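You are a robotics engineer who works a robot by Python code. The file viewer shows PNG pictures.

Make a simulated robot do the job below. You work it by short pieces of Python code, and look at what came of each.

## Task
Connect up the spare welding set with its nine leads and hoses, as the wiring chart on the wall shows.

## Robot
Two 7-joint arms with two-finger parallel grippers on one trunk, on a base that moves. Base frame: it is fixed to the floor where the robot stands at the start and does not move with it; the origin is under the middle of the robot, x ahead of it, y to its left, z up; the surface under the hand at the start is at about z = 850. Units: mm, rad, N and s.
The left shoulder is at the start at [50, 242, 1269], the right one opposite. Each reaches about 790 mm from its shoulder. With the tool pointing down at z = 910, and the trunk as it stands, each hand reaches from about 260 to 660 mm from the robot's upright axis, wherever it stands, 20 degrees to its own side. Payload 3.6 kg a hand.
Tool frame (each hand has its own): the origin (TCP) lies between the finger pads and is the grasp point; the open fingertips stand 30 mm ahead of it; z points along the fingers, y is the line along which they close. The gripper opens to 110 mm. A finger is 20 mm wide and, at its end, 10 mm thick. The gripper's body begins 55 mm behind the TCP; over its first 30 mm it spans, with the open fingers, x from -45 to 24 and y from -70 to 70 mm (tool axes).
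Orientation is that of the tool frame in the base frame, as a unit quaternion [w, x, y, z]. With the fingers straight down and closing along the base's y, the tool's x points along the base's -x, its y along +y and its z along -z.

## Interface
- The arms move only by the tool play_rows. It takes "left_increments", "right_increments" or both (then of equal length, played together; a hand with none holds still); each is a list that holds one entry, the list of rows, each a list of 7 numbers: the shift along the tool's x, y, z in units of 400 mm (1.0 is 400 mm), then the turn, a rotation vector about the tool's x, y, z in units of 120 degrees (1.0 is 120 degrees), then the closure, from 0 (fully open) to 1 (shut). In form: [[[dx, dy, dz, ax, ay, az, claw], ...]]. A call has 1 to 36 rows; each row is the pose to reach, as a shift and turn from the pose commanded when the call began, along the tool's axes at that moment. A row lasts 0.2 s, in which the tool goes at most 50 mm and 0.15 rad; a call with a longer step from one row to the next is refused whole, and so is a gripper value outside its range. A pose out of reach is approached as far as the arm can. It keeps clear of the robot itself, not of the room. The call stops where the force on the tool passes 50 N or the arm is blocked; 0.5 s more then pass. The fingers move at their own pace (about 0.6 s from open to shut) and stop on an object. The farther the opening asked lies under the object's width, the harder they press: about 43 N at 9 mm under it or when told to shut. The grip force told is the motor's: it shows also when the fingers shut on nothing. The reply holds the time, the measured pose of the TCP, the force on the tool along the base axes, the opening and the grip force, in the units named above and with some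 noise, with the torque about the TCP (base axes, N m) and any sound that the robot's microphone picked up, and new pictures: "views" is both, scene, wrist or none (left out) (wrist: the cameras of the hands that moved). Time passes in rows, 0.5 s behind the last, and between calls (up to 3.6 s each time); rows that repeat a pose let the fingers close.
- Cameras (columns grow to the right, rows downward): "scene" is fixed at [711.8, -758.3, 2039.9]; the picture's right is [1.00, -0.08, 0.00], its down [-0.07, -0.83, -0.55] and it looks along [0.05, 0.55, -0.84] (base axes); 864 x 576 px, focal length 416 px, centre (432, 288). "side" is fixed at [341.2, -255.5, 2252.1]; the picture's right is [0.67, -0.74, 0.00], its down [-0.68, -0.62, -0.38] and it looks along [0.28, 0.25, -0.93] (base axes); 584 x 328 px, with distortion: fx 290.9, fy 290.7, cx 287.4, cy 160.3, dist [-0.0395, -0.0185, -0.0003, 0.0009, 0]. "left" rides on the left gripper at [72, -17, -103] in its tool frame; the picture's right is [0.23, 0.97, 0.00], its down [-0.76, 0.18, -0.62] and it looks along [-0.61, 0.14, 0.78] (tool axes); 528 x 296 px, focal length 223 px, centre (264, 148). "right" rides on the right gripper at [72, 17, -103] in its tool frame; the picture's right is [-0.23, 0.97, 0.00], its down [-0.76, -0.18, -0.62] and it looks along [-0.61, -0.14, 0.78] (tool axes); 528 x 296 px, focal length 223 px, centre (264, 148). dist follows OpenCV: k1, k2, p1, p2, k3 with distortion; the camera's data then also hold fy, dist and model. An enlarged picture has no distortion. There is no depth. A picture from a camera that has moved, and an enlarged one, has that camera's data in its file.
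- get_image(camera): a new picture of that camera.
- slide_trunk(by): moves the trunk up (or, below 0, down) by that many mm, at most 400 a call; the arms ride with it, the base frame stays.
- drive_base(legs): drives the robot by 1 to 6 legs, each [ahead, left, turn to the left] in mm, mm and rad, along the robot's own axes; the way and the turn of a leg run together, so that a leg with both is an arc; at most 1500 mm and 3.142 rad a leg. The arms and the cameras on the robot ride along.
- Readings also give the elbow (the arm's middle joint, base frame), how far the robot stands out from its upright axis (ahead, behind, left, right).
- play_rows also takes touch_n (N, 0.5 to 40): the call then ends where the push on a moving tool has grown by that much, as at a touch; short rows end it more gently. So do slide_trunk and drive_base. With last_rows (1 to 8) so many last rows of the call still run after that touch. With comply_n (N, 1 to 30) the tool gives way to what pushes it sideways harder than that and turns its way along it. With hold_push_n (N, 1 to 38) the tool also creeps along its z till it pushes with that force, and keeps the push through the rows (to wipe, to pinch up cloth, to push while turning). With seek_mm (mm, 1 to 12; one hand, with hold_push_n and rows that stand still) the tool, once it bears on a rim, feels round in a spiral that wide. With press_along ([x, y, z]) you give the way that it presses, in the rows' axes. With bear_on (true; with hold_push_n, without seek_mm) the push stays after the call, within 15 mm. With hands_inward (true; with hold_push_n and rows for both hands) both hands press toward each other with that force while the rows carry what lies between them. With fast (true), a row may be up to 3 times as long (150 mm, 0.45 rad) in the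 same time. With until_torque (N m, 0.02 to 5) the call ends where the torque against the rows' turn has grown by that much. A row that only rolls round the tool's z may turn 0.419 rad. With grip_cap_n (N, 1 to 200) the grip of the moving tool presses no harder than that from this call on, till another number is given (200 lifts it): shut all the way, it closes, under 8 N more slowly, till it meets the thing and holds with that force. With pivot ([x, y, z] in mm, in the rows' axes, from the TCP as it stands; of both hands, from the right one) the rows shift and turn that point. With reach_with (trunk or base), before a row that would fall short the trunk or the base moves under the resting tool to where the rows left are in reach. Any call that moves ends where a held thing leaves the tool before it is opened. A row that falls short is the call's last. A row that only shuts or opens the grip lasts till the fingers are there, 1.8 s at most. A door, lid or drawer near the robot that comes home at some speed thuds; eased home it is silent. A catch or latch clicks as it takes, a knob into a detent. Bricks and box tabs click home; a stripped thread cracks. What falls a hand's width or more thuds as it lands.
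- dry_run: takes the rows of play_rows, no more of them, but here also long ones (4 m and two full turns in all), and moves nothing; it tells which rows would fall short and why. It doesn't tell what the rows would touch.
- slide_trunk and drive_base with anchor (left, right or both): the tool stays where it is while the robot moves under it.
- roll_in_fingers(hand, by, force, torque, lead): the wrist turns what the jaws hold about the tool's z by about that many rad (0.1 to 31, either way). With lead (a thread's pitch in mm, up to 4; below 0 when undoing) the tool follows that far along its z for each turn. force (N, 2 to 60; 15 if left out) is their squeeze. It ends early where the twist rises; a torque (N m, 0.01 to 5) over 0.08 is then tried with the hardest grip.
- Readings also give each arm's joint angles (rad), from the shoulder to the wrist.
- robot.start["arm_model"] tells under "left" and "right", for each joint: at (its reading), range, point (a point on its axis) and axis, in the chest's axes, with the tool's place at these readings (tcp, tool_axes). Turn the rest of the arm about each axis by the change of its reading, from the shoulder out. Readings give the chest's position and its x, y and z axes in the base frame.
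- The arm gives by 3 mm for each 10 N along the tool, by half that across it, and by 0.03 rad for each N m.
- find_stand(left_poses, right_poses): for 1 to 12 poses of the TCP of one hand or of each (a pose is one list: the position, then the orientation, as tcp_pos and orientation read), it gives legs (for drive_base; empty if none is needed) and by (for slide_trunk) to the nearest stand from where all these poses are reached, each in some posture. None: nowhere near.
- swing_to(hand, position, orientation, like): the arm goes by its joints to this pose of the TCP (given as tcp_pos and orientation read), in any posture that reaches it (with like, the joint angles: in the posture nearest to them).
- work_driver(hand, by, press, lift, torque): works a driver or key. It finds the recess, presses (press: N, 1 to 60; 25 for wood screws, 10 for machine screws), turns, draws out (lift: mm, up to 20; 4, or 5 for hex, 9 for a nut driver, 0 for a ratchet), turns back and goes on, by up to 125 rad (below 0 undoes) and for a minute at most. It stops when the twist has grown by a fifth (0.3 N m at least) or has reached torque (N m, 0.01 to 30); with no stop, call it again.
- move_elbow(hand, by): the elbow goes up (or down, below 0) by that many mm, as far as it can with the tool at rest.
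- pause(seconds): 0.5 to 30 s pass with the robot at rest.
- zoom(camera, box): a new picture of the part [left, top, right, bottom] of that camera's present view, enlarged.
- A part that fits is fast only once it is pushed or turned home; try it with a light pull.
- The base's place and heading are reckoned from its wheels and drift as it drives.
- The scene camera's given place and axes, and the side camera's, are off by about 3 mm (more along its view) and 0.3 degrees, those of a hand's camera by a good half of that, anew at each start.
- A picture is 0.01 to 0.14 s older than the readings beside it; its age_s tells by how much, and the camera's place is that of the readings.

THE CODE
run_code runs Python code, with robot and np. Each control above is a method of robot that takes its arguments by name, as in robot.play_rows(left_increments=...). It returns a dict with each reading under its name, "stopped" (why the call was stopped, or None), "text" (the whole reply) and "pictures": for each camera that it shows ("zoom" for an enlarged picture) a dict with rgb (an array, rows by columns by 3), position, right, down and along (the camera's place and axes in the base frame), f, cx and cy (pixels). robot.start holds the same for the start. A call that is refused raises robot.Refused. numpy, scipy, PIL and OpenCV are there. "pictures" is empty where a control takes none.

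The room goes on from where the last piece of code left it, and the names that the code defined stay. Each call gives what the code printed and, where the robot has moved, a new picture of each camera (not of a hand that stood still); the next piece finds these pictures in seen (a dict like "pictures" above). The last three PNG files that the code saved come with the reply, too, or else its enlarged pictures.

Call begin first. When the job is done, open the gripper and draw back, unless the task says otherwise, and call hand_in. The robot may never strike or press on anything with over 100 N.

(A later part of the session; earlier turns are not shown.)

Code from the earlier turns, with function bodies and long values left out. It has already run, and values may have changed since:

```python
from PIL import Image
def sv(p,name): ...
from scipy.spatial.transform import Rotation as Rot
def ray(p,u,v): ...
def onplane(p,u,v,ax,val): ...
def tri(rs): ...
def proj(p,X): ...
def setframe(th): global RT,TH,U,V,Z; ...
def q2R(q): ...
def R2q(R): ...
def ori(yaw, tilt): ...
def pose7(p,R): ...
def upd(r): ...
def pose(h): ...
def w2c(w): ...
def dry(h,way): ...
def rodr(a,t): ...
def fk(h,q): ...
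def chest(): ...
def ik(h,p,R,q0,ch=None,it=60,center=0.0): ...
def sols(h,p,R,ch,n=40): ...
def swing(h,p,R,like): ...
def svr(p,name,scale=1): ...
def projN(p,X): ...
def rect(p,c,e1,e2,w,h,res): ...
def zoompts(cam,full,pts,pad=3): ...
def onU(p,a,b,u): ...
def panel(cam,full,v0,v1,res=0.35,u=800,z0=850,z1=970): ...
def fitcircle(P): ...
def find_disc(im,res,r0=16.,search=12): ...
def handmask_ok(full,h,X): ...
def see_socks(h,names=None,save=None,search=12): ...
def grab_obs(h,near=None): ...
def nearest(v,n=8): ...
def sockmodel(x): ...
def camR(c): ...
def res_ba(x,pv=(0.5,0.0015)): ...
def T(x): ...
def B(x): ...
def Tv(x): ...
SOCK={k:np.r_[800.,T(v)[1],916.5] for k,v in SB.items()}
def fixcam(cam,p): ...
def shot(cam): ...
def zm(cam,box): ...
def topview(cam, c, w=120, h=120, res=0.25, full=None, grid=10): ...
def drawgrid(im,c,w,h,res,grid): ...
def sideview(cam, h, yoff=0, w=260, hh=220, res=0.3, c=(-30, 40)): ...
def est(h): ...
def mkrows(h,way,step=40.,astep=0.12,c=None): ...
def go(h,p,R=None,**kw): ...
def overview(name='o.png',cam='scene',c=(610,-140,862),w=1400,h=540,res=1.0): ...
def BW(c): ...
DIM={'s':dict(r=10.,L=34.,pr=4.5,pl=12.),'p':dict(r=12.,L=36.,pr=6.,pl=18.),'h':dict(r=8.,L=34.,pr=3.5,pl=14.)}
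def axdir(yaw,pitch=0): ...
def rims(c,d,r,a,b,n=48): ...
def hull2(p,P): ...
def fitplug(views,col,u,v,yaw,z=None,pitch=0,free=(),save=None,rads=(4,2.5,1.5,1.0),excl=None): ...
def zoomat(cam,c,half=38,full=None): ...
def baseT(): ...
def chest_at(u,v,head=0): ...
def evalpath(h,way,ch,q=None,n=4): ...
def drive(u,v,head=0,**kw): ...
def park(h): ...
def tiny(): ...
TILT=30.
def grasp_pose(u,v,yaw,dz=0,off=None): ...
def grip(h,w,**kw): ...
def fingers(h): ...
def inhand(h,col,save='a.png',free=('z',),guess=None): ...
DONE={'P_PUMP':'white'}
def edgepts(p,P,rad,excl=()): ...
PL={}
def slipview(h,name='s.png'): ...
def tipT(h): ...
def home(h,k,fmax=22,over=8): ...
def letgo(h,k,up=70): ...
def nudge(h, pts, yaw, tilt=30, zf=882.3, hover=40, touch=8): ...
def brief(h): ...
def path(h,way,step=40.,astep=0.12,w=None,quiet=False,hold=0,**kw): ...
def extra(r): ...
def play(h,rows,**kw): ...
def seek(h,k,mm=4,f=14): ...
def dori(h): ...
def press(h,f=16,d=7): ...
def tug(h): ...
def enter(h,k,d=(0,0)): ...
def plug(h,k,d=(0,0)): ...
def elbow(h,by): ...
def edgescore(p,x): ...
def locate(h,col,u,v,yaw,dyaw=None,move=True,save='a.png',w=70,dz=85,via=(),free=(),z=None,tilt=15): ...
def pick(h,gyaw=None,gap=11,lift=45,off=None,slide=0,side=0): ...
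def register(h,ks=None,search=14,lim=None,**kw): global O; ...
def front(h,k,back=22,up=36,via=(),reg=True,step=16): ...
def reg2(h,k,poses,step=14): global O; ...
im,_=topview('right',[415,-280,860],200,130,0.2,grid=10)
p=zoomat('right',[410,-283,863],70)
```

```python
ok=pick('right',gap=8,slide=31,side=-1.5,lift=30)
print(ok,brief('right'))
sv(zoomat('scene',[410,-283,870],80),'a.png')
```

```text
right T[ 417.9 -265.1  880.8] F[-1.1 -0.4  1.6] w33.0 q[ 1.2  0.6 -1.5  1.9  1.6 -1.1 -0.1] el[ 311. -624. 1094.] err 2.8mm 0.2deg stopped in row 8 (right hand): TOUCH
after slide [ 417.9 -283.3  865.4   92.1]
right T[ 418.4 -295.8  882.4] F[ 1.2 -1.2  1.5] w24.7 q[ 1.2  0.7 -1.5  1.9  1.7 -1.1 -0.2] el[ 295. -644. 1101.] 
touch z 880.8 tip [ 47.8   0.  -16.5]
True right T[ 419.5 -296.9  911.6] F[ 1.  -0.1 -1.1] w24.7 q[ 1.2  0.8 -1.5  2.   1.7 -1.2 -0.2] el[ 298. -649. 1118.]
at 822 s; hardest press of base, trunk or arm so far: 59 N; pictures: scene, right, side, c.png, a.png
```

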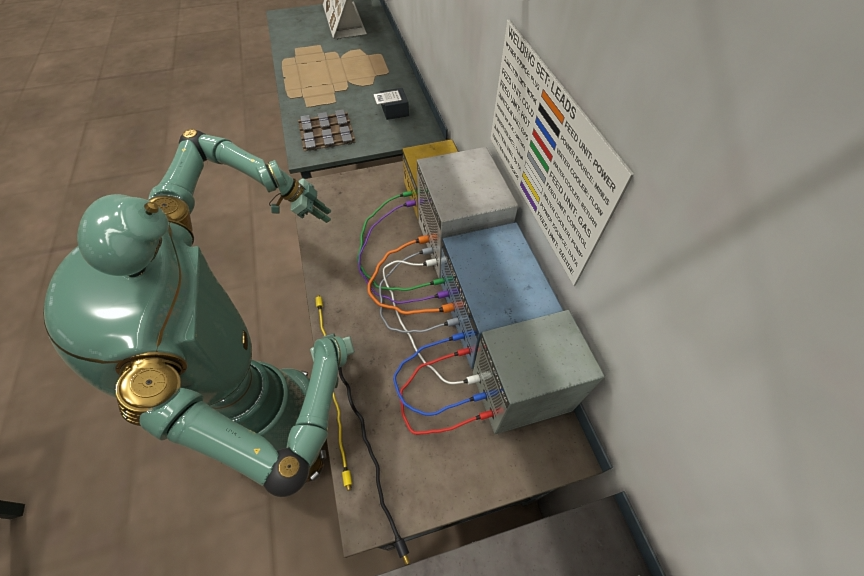

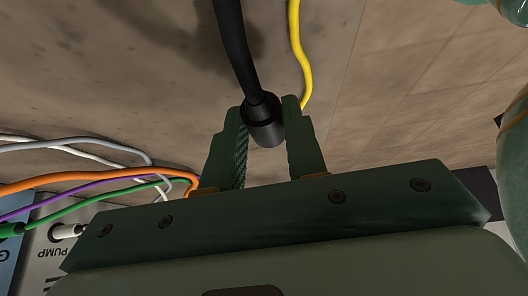

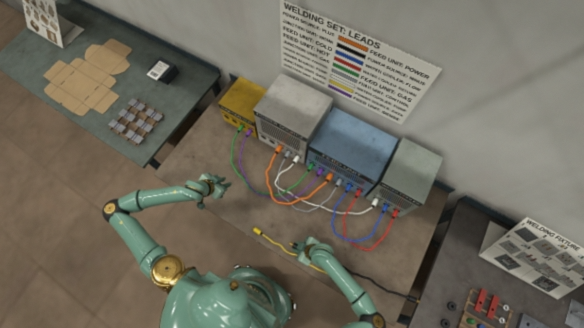

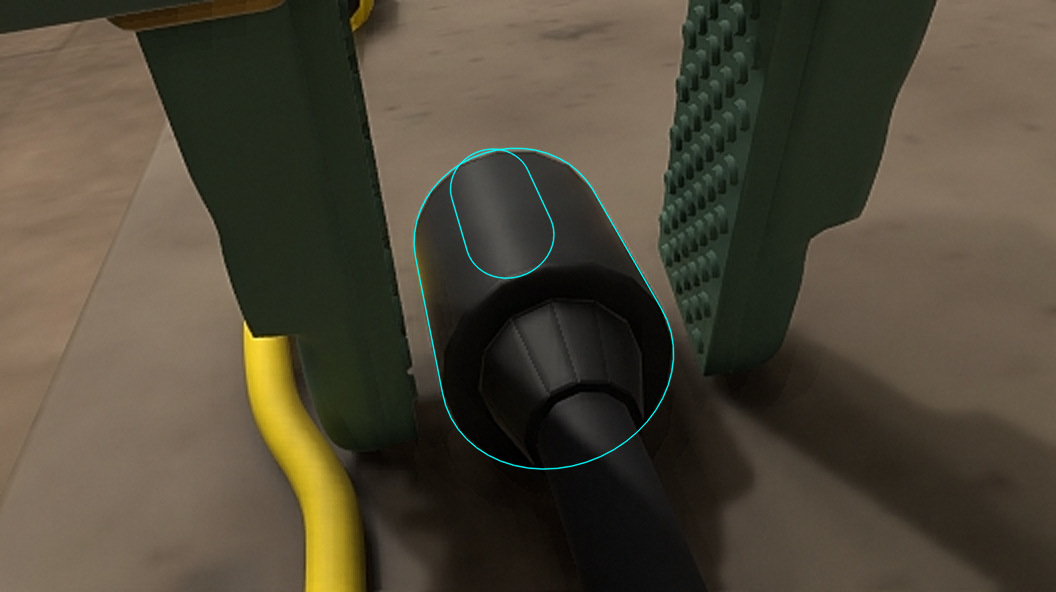

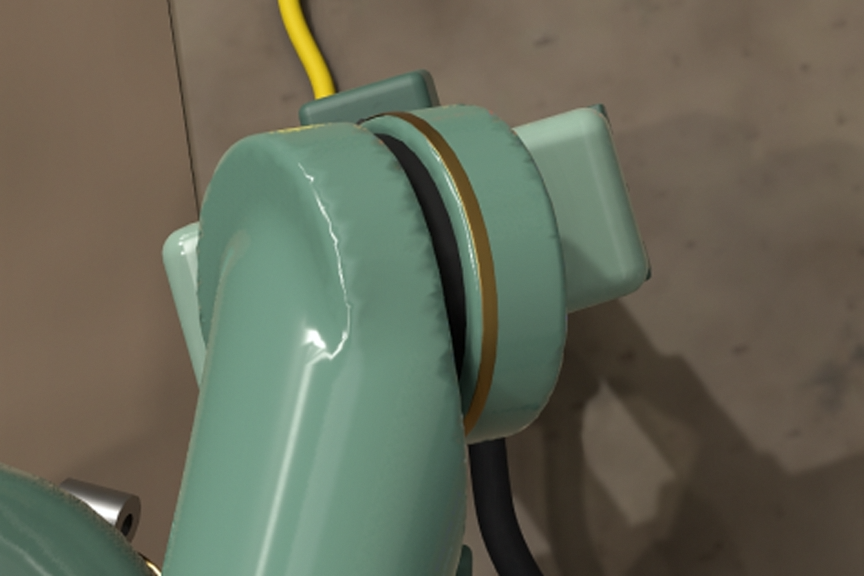

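```python
h='right'
r=go(h,B([445,-250,925]),ori(90,TILT),step=5,touch_n=6)
sv(zoomat('scene',[490,-800,860],80),'a.png')
slipview(h)
```

```text
right T[ 426.  -288.2  914.5] F[ 1.2 -5.6 -1.6] w24.7 q[ 1.2  0.7 -1.5  2.   1.7 -1.2 -0.1] el[ 307. -640. 1116.] err 43.9mm 2.0deg stopped in row 5 (right hand): TOUCH
at 823 s; hardest press of base, trunk or arm so far: 59 N; pictures: scene, right, side, a.png, s.png
```

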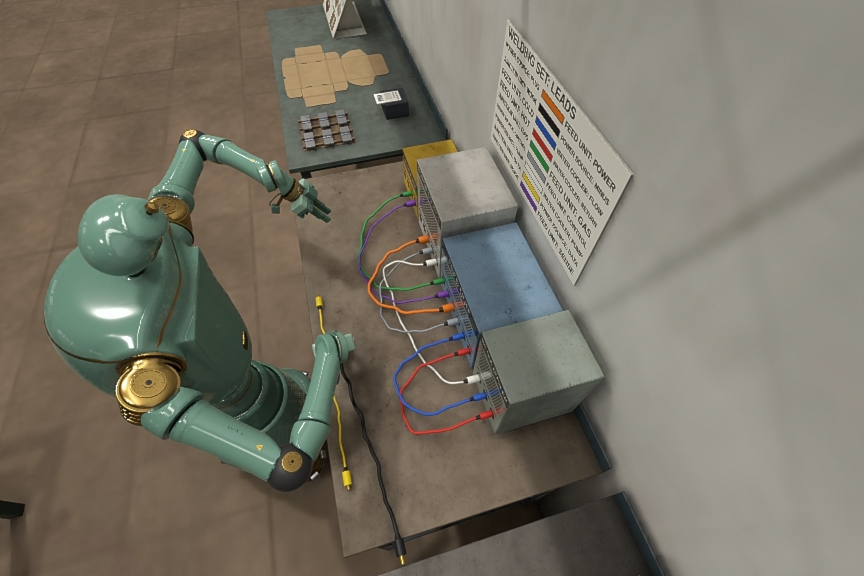

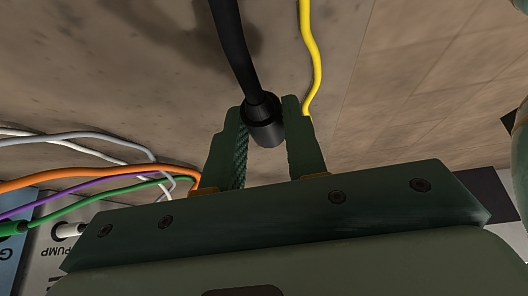

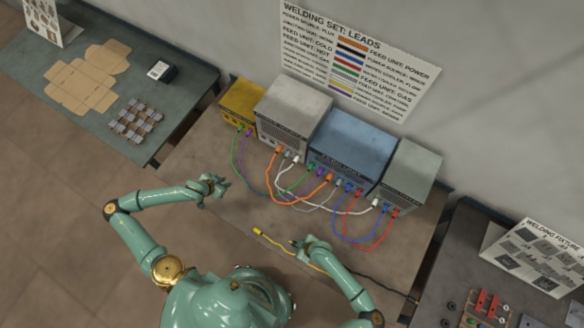

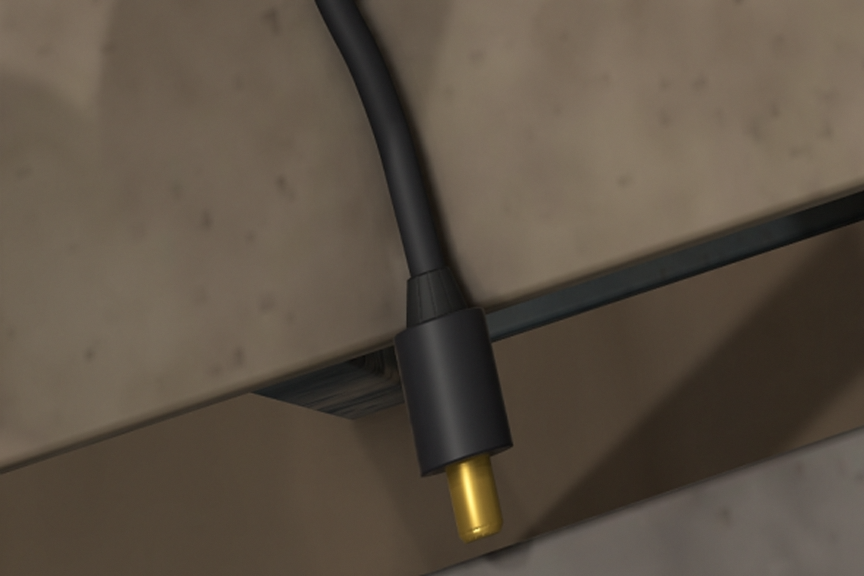

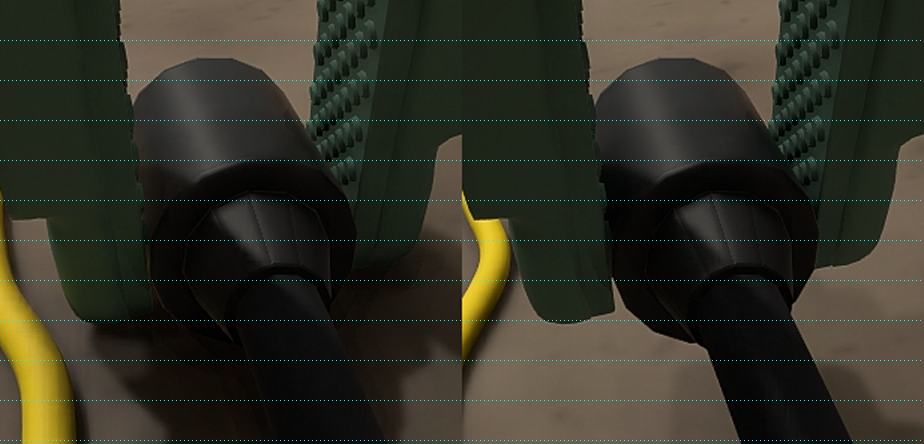

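```python
HK=B([485,-810,862]); p0,R0=pose(h); dvec=p0-HK; axr=np.cross(dvec,Z); axr/=np.linalg.norm(axr)
def arc(a,dr=0):
    Q=Rot.from_rotvec(axr*np.radians(a)).as_matrix(); d=Q@dvec; return HK+d*(1+dr/np.linalg.norm(d)),Q@R0
for a in (10,20,30,35): print(a,T(arc(a)[0]).round(0))
print(dry(h,[arc(a) for a in (5,10,15,20,25,30,35)]))
```

```text
10 [ 428. -305. 1005.]
20 [ 432. -337. 1091.]
30 [ 437. -384. 1170.]
35 [ 440. -412. 1206.]
7 every row is in reach
{'stopped': None, 'text': 'every row is in reach', 'every row is in reach': '', 'pictures': {}}
at 823 s; hardest press of base, trunk or arm so far: 59 N; pictures: scene, side
```

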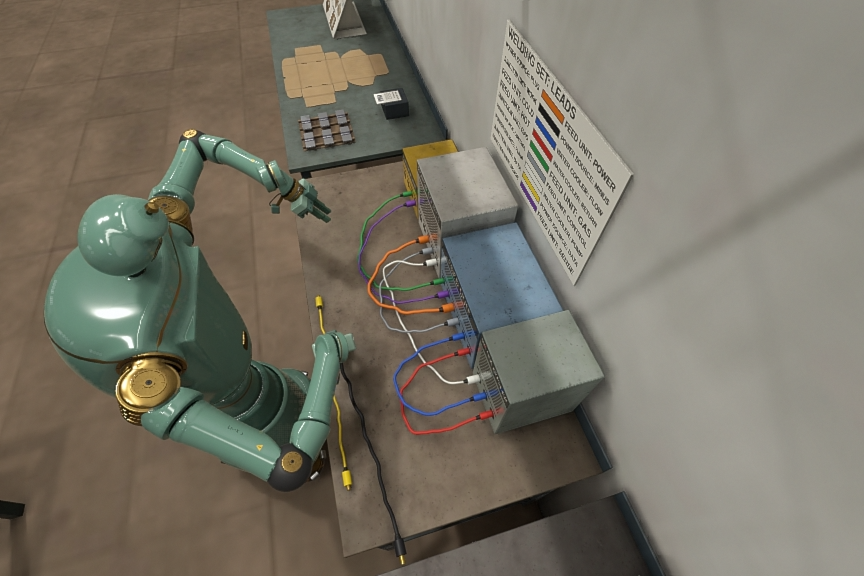

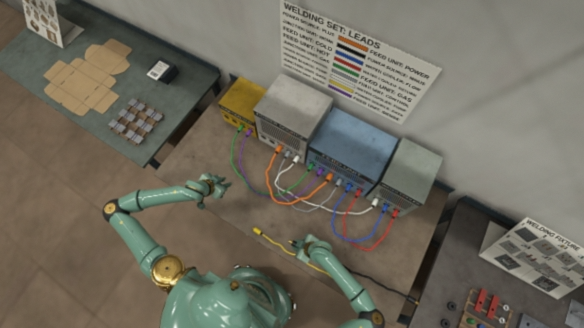

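```python
for a in (5,10,15,20):
    r=go(h,*arc(a,-1.5),step=10,astep=0.04,touch_n=6)
    if r['stopped']: break
sv(zoomat('scene',[490,-800,860],80),'a.png')
```

```text
right T[ 424.  -294.2  960.6] F[ 0.2  1.3 -1.6] w24.7 q[ 1.3  0.8 -1.4  2.   1.8 -1.2 -0.2] el[ 296. -664. 1134.] err 3.6mm 0.8deg 
right T[ 426.8 -305.3 1003.7] F[ 0.  -0.3 -1.5] w24.7 q[ 1.3  0.9 -1.4  2.1  2.  -1.2 -0.2] el[ 288. -676. 1150.] err 2.0mm 0.3deg 
right T[ 428.7 -320.6 1048.2] F[-0.9 -0.9 -0.4] w24.7 q[ 1.3  0.9 -1.3  2.1  2.2 -1.2 -0.3] el[ 274. -694. 1163.] err 1.0mm 0.3deg 
right T[ 431.6 -339.2 1090.2] F[-0.5 -0.5 -1.1] w24.7 q[ 1.4  1.  -1.2  2.1  2.3 -1.2 -0.4] el[ 259. -705. 1173.] err 0.4mm 0.1deg
at 833 s; hardest press of base, trunk or arm so far: 59 N; pictures: scene, right, side, a.png
```

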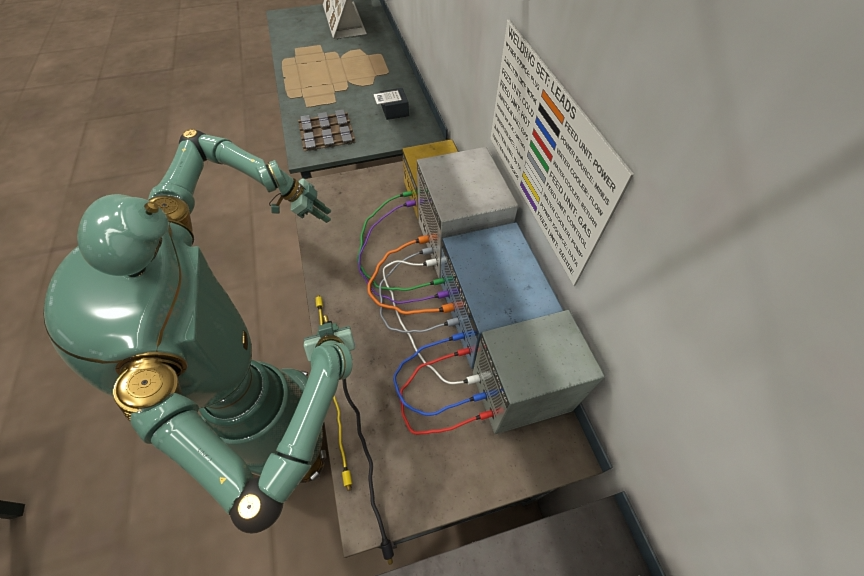

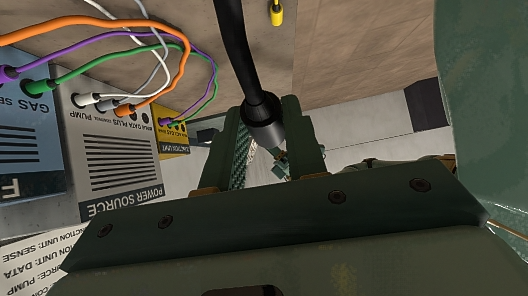

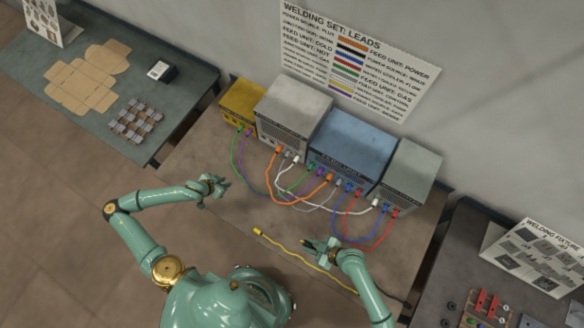

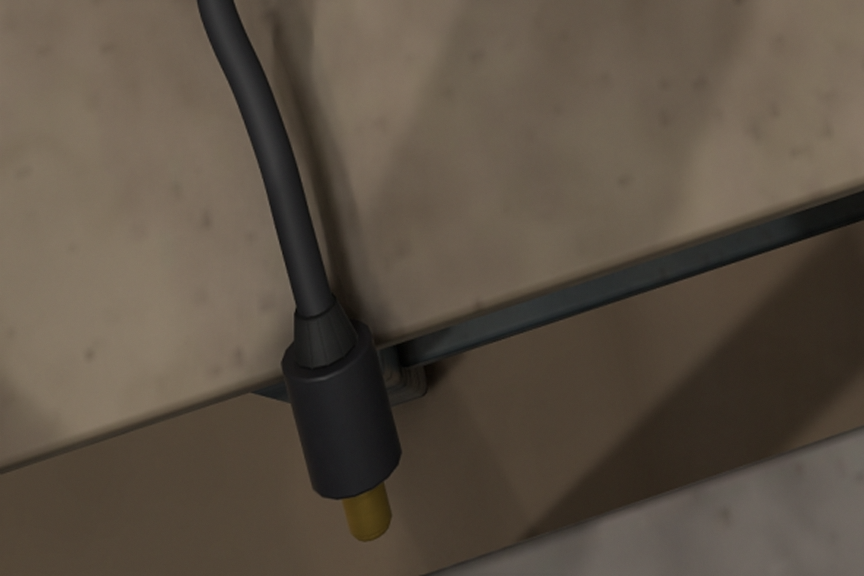

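```python
p,R_=pose(h)
r=go(h,B([460,-265,1085]),R_,step=6,touch_n=6)
sv(zoomat('scene',[470,-770,860],100),'a.png')
```

```text
right T[ 459.1 -265.8 1084.1] F[ 0.6 -0.1 -1.8] w24.7 q[ 1.4  0.8 -1.3  1.9  2.2 -1.2 -0.3] el[ 314. -652. 1165.] err 1.5mm 0.0deg
at 837 s; hardest press of base, trunk or arm so far: 59 N; pictures: scene, right, side, a.png
```

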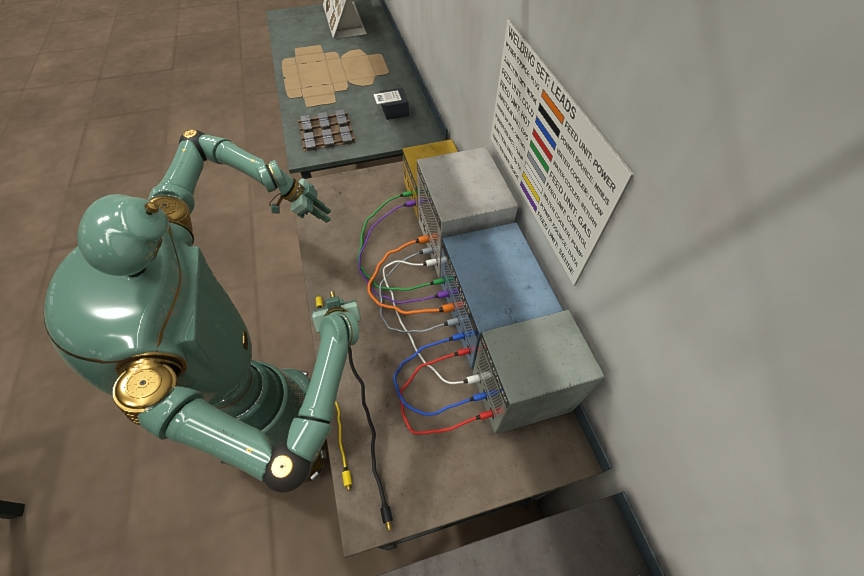

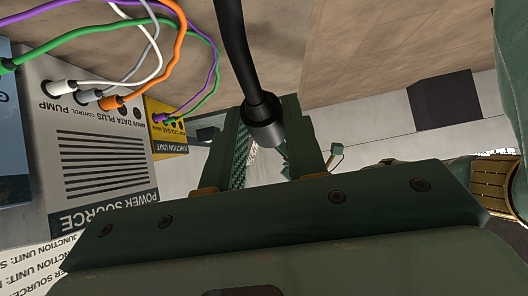

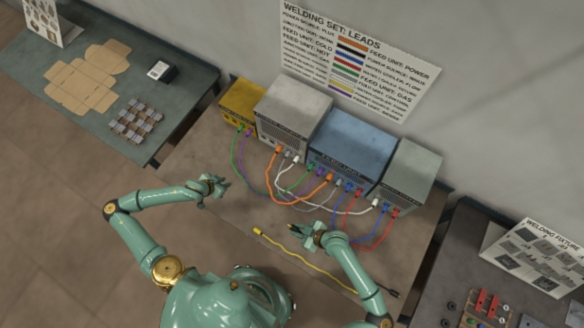

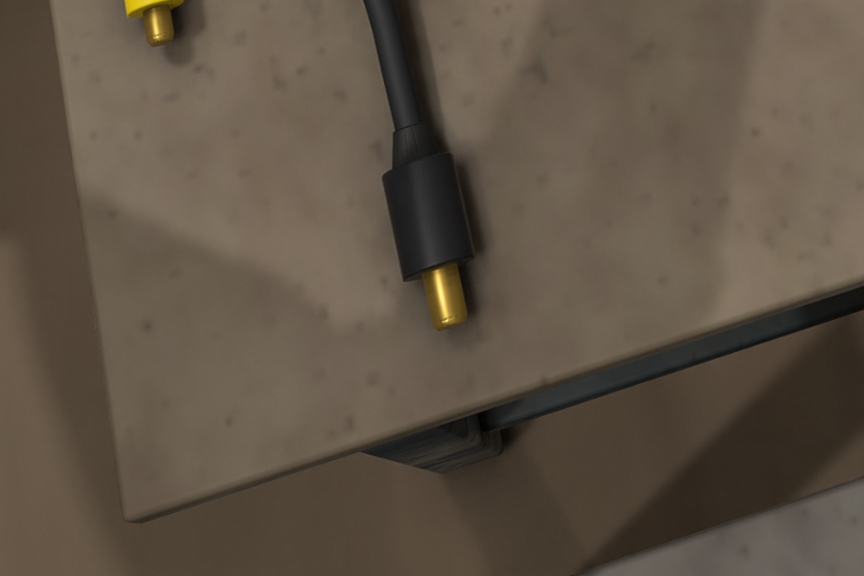

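```python
r=path(h,[(B([485,-200,1010]),ori(90,40)),(B([490,-150,950]),ori(88,TILT))],step=14,astep=0.06)
r=drive(30,120,touch_n=12)
print(brief(h))
overview('b.png',w=1401,cam='scene')
```

```text
right T[ 489.7 -149.1  950.9] F[ 0.4 -0.3 -0.8] w24.7 q[ 1.4  0.3 -1.6  1.6  1.8 -1.2  0. ] el[ 375. -511. 1139.] err 1.3mm 0.2deg 
base [ 28.6 117.9   0. ] -1.74  
right T[492.6 178.3 949.8] F[-0.2  0.  -1.4] w24.7 q[ 1.4  0.3 -1.6  1.6  1.8 -1.2  0. ] el[ 378. -184. 1140.]
at 847 s; hardest press of base, trunk or arm so far: 59 N; pictures: scene, right, left, side, b.png
```

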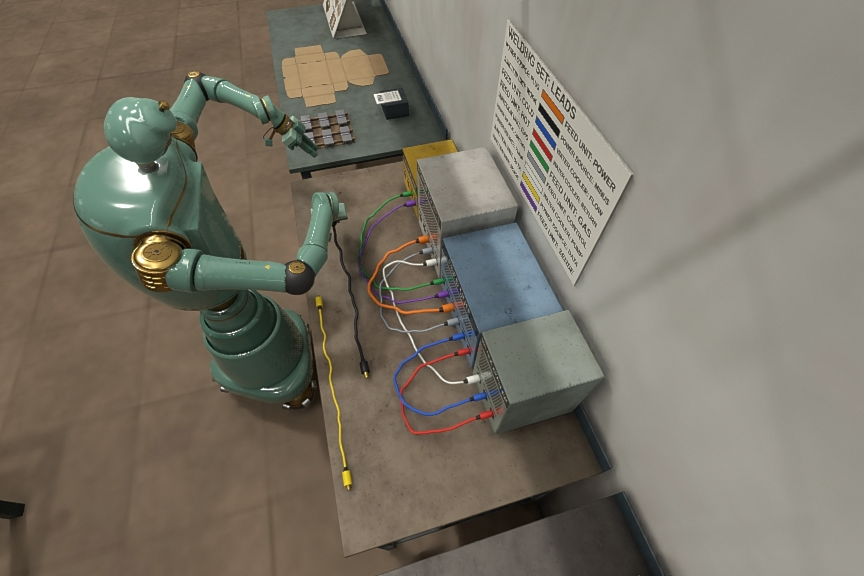

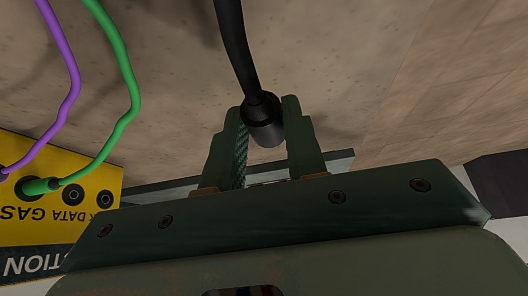

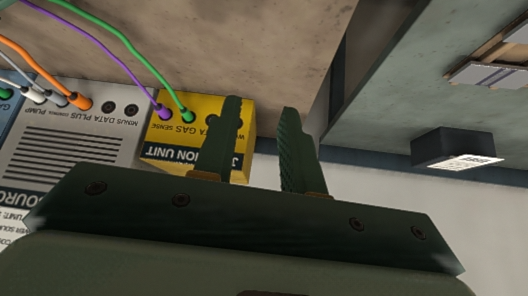

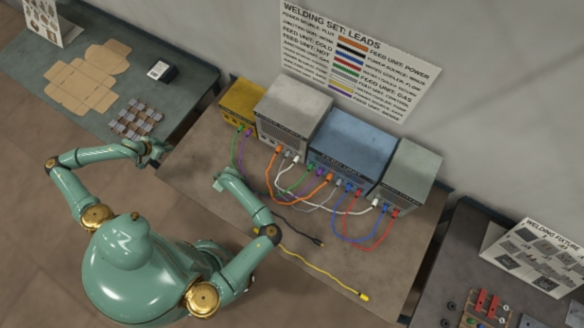

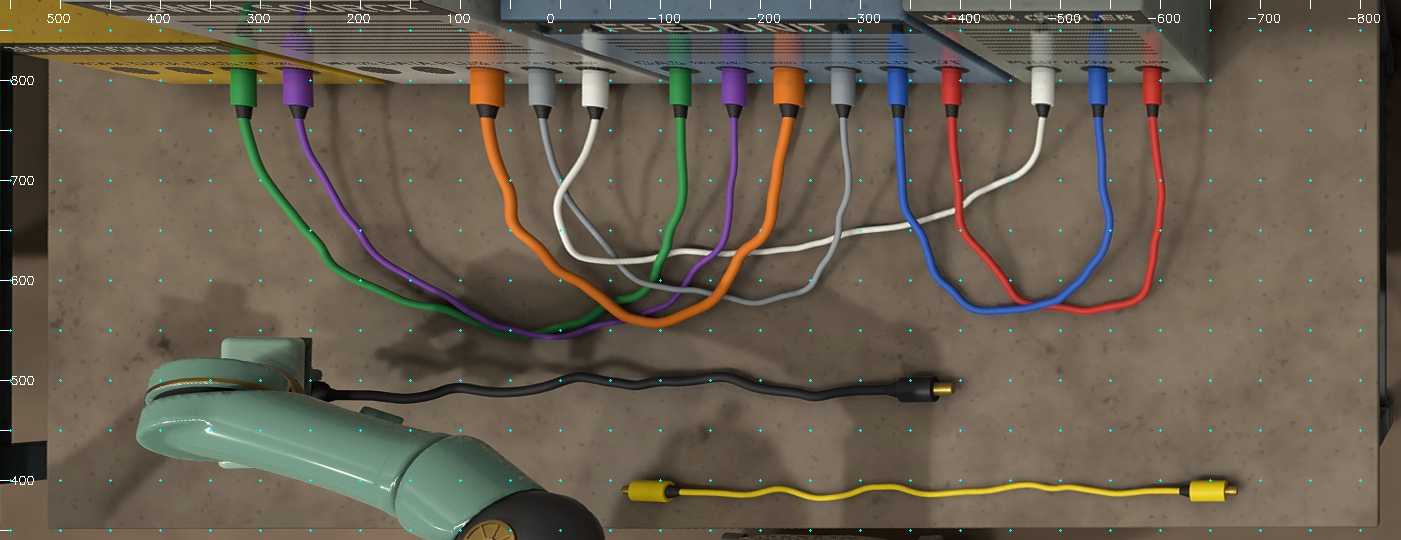

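```python
r=go(h,B([505,190,950]),ori(86,TILT),step=10)
r=drive(32,450,touch_n=12)
print(brief(h)); print(brief('left'))
overview('b.png',w=1401,cam='scene'); slipview(h)
```

```text
right T[503.8 190.3 951.5] F[ 0.4 -0.7 -0.3] w24.7 q[ 1.4  0.2 -1.6  1.5  1.8 -1.2  0. ] el[ 380. -168. 1144.] err 1.9mm 0.4deg 
base [ 30.2 453.5   0. ] 0.09  
right T[505.8 534.4 949.5] F[0.4 0.  0.1] w24.7 q[ 1.4  0.2 -1.6  1.5  1.8 -1.2  0. ] el[ 390.  172. 1140.]
left T[ 470.2  786.3 1058.5] F[-0.  -0.7 -0.3] w26.1 q[ 1.4  1.5 -1.3  2.3  1.5 -1.3  1.1] el[ 148. 1002. 1216.]
at 856 s; hardest press of base, trunk or arm so far: 59 N; pictures: scene, right, left, side, b.png, s.png
```

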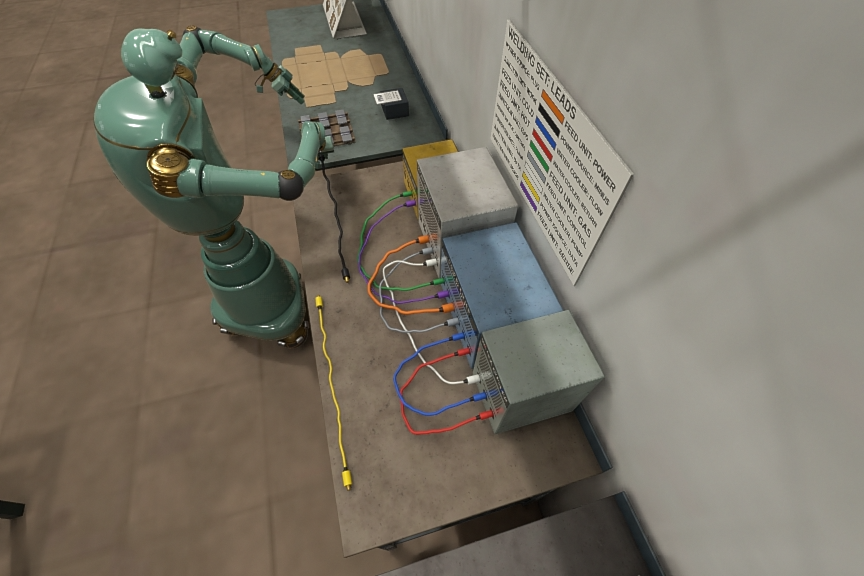

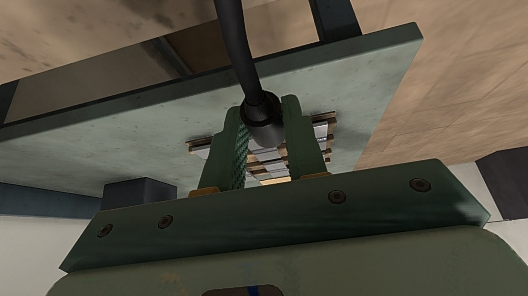

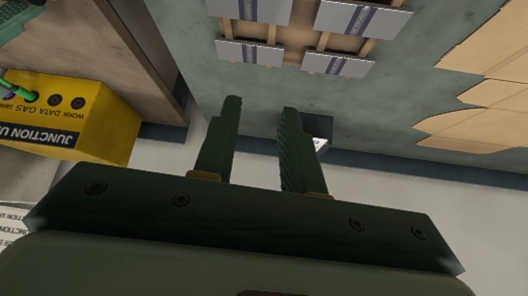

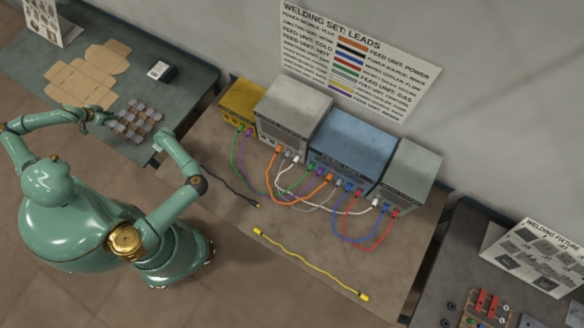

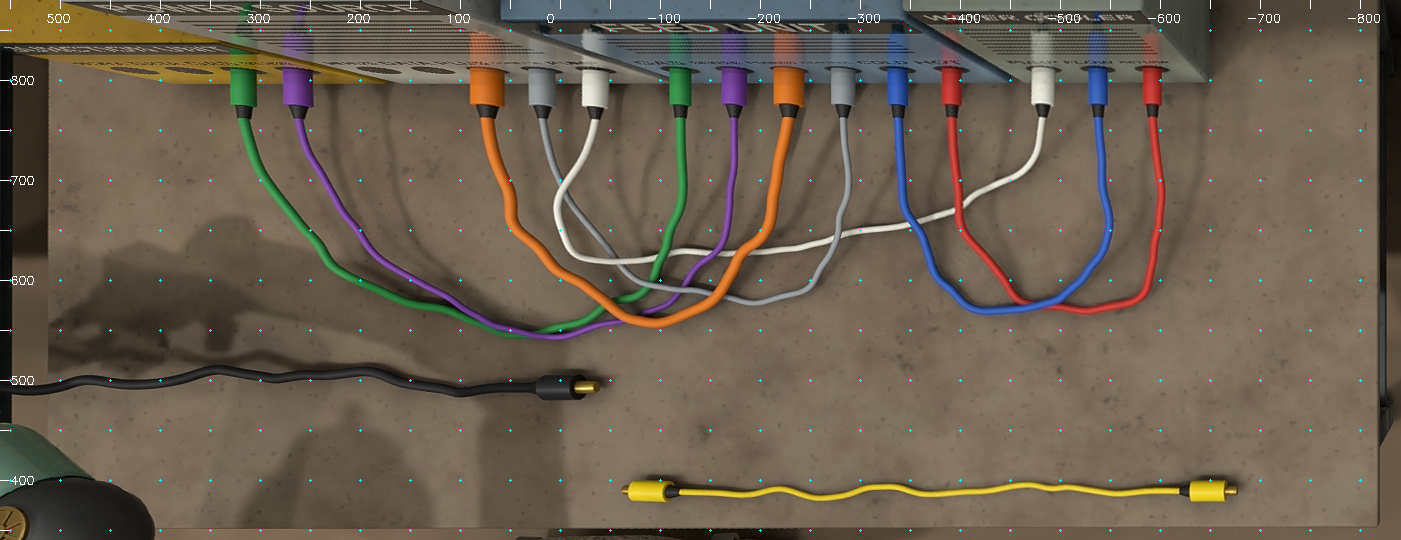

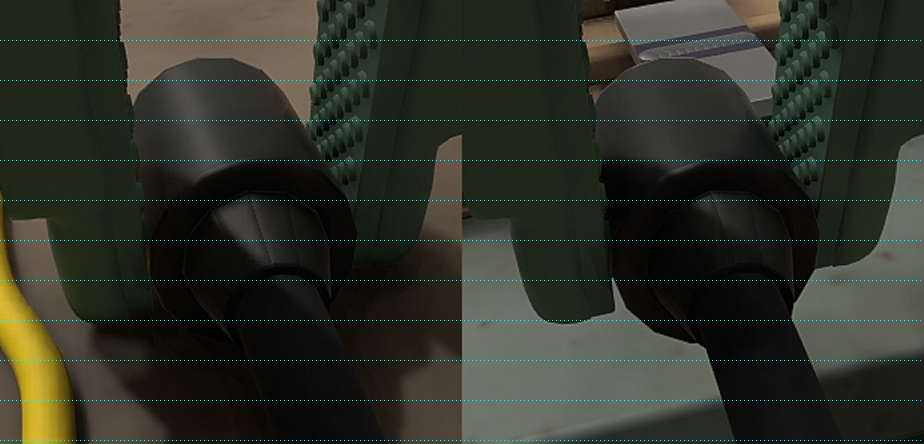

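```python
r=go(h,B([555,505,965]),ori(65,TILT),step=12,astep=0.07)
r=drive(124,440,touch_n=12)
print(brief(h))
r=path(h,[(B([685,440,975]),ori(35,TILT))],step=12,astep=0.07)
overview('b.png',w=1401,cam='scene')
```

```text
right T[554.2 503.1 964.5] F[-0.6  0.1 -1.2] w24.7 q[ 1.5  0.3 -1.6  1.5  1.6 -1.1  0.4] el[ 390.  155. 1160.] err 2.1mm 0.4deg 
base [125.6 436.1   0. ] -0.14  
right T[649.  488.6 965.9] F[-0.3  0.2 -0.9] w24.7 q[ 1.5  0.3 -1.6  1.5  1.6 -1.1  0.4] el[ 488.  140. 1161.]
right T[684.5 441.9 976. ] F[-0.4 -0.3 -1.1] w24.7 q[ 1.5  0.3 -1.6  1.6  1.4 -1.2  1.1] el[ 482.  125. 1174.] err 2.2mm 0.4deg
at 863 s; hardest press of base, trunk or arm so far: 59 N; pictures: scene, right, left, side, b.png
```

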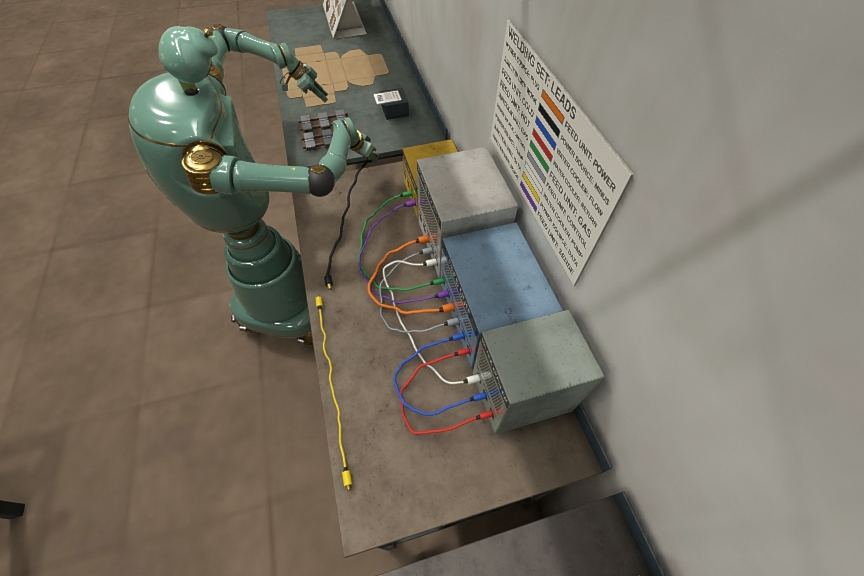

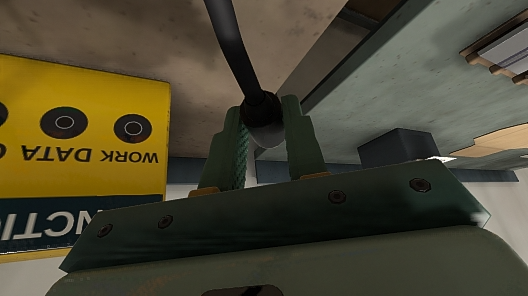

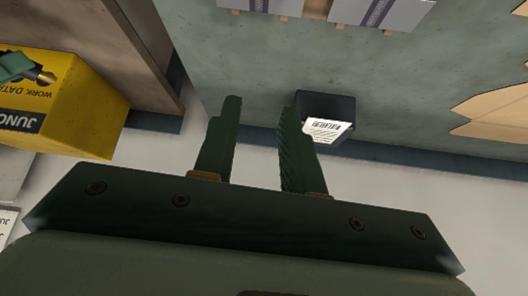

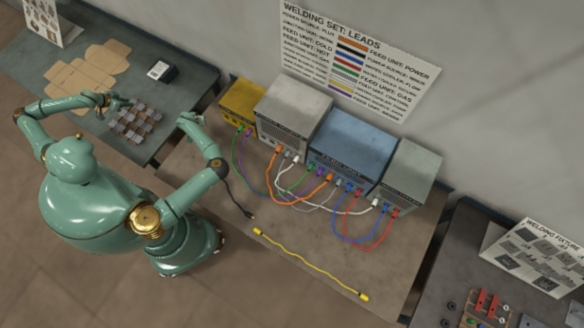

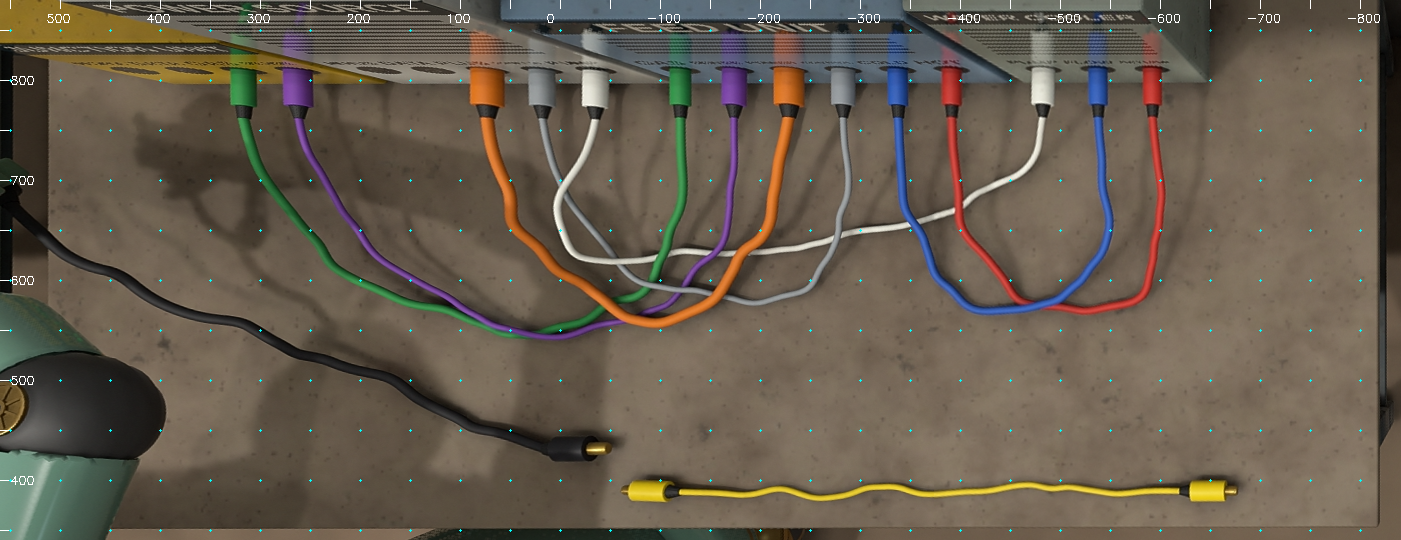

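```python
def tailview(c,w=300,h_=220,cam='scene'):
    im,_=topview(cam,[c[0],c[1],863],w,h_,0.6); return np.asarray(im)
ims=[]
for p,y in (([712,450,985],20),([725,430,985],5)):
    r=go(h,B(p),ori(y,TILT),step=8,astep=0.05); ims.append(tailview([440,0]))
Image.fromarray(np.hstack(ims)).save('a.png')
```

```text
right T[710.6 448.9 985.2] F[-0.4  0.3 -0.8] w24.7 q[ 1.6  0.2 -1.6  1.4  1.4 -1.4  1.4] el[ 493.  160. 1185.] err 1.8mm 0.2deg 
right T[724.9 429.5 985.1] F[ 0.8  0.5 -0.9] w24.7 q[ 1.6  0.2 -1.7  1.4  1.4 -1.4  1.6] el[ 496.  167. 1193.] err 0.5mm 0.1deg
at 868 s; hardest press of base, trunk or arm so far: 59 N; pictures: scene, right, side, a.png
```

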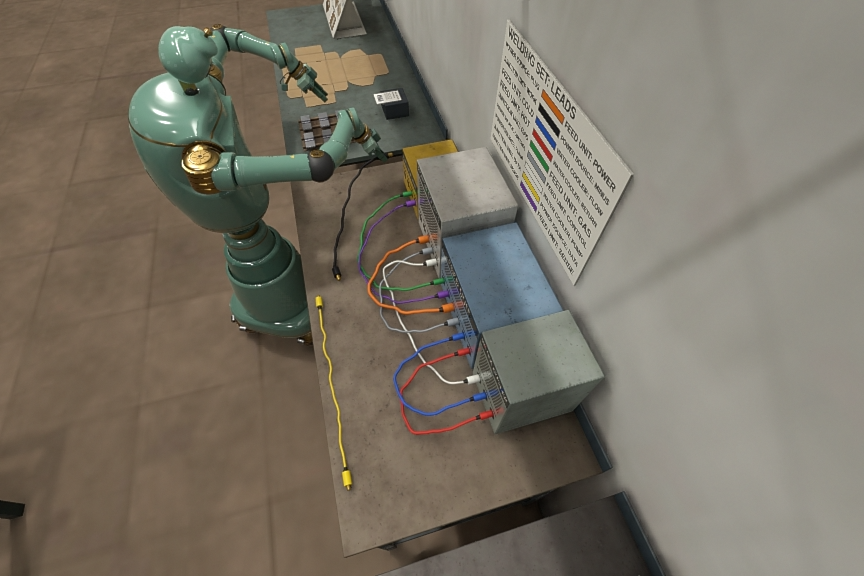

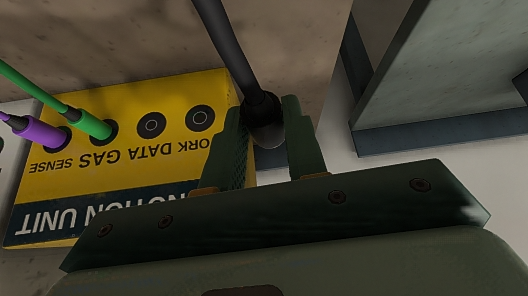

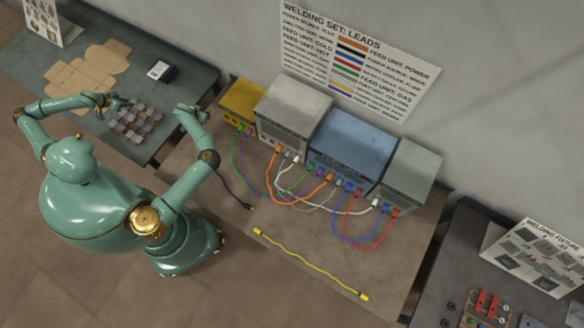

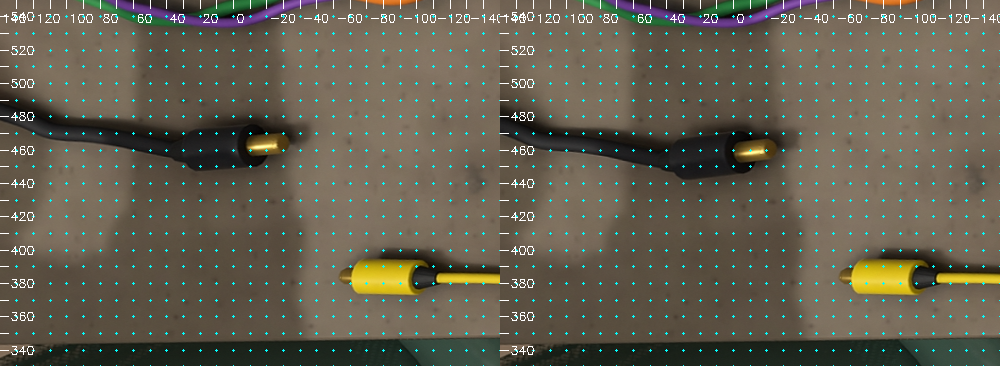

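```python
print(register(h,['J_WORK','J_DATA'],search=20,yaw=False,save='c.png'))
r=go(h,B([730,400,972]),ori(0,TILT),step=8,astep=0.05); ims=[tailview([440,0])]
print(register(h,['J_WORK','J_DATA'],search=12,yaw=False))
front(h,'J_WORK',reg=False,step=8); ims.append(tailview([440,0]))
Image.fromarray(np.hstack(ims)).save('a.png'); slipview(h); print(brief(h))
```

```text
register right n=2 du 2.33 dv -4.63 dyaw -0.00 dz 0.04 rms 0.36
[ 2.326 -4.63  -0.     0.038]
right T[729.5 401.3 971.8] F[ 0.  -0.5 -0.7] w24.7 q[ 1.6  0.2 -1.7  1.4  1.4 -1.5  1.7] el[ 491.  152. 1185.] err 1.4mm 0.3deg 
register: too few ['J_DATA']
None
right T[731.6 367.7 969. ] F[-0.1 -0.3 -0.3] w24.7 q[ 1.6  0.3 -1.7  1.4  1.4 -1.4  1.7] el[ 486.  126. 1183.]
at 872 s; hardest press of base, trunk or arm so far: 59 N; pictures: scene, right, side, c.png, a.png, s.png
```

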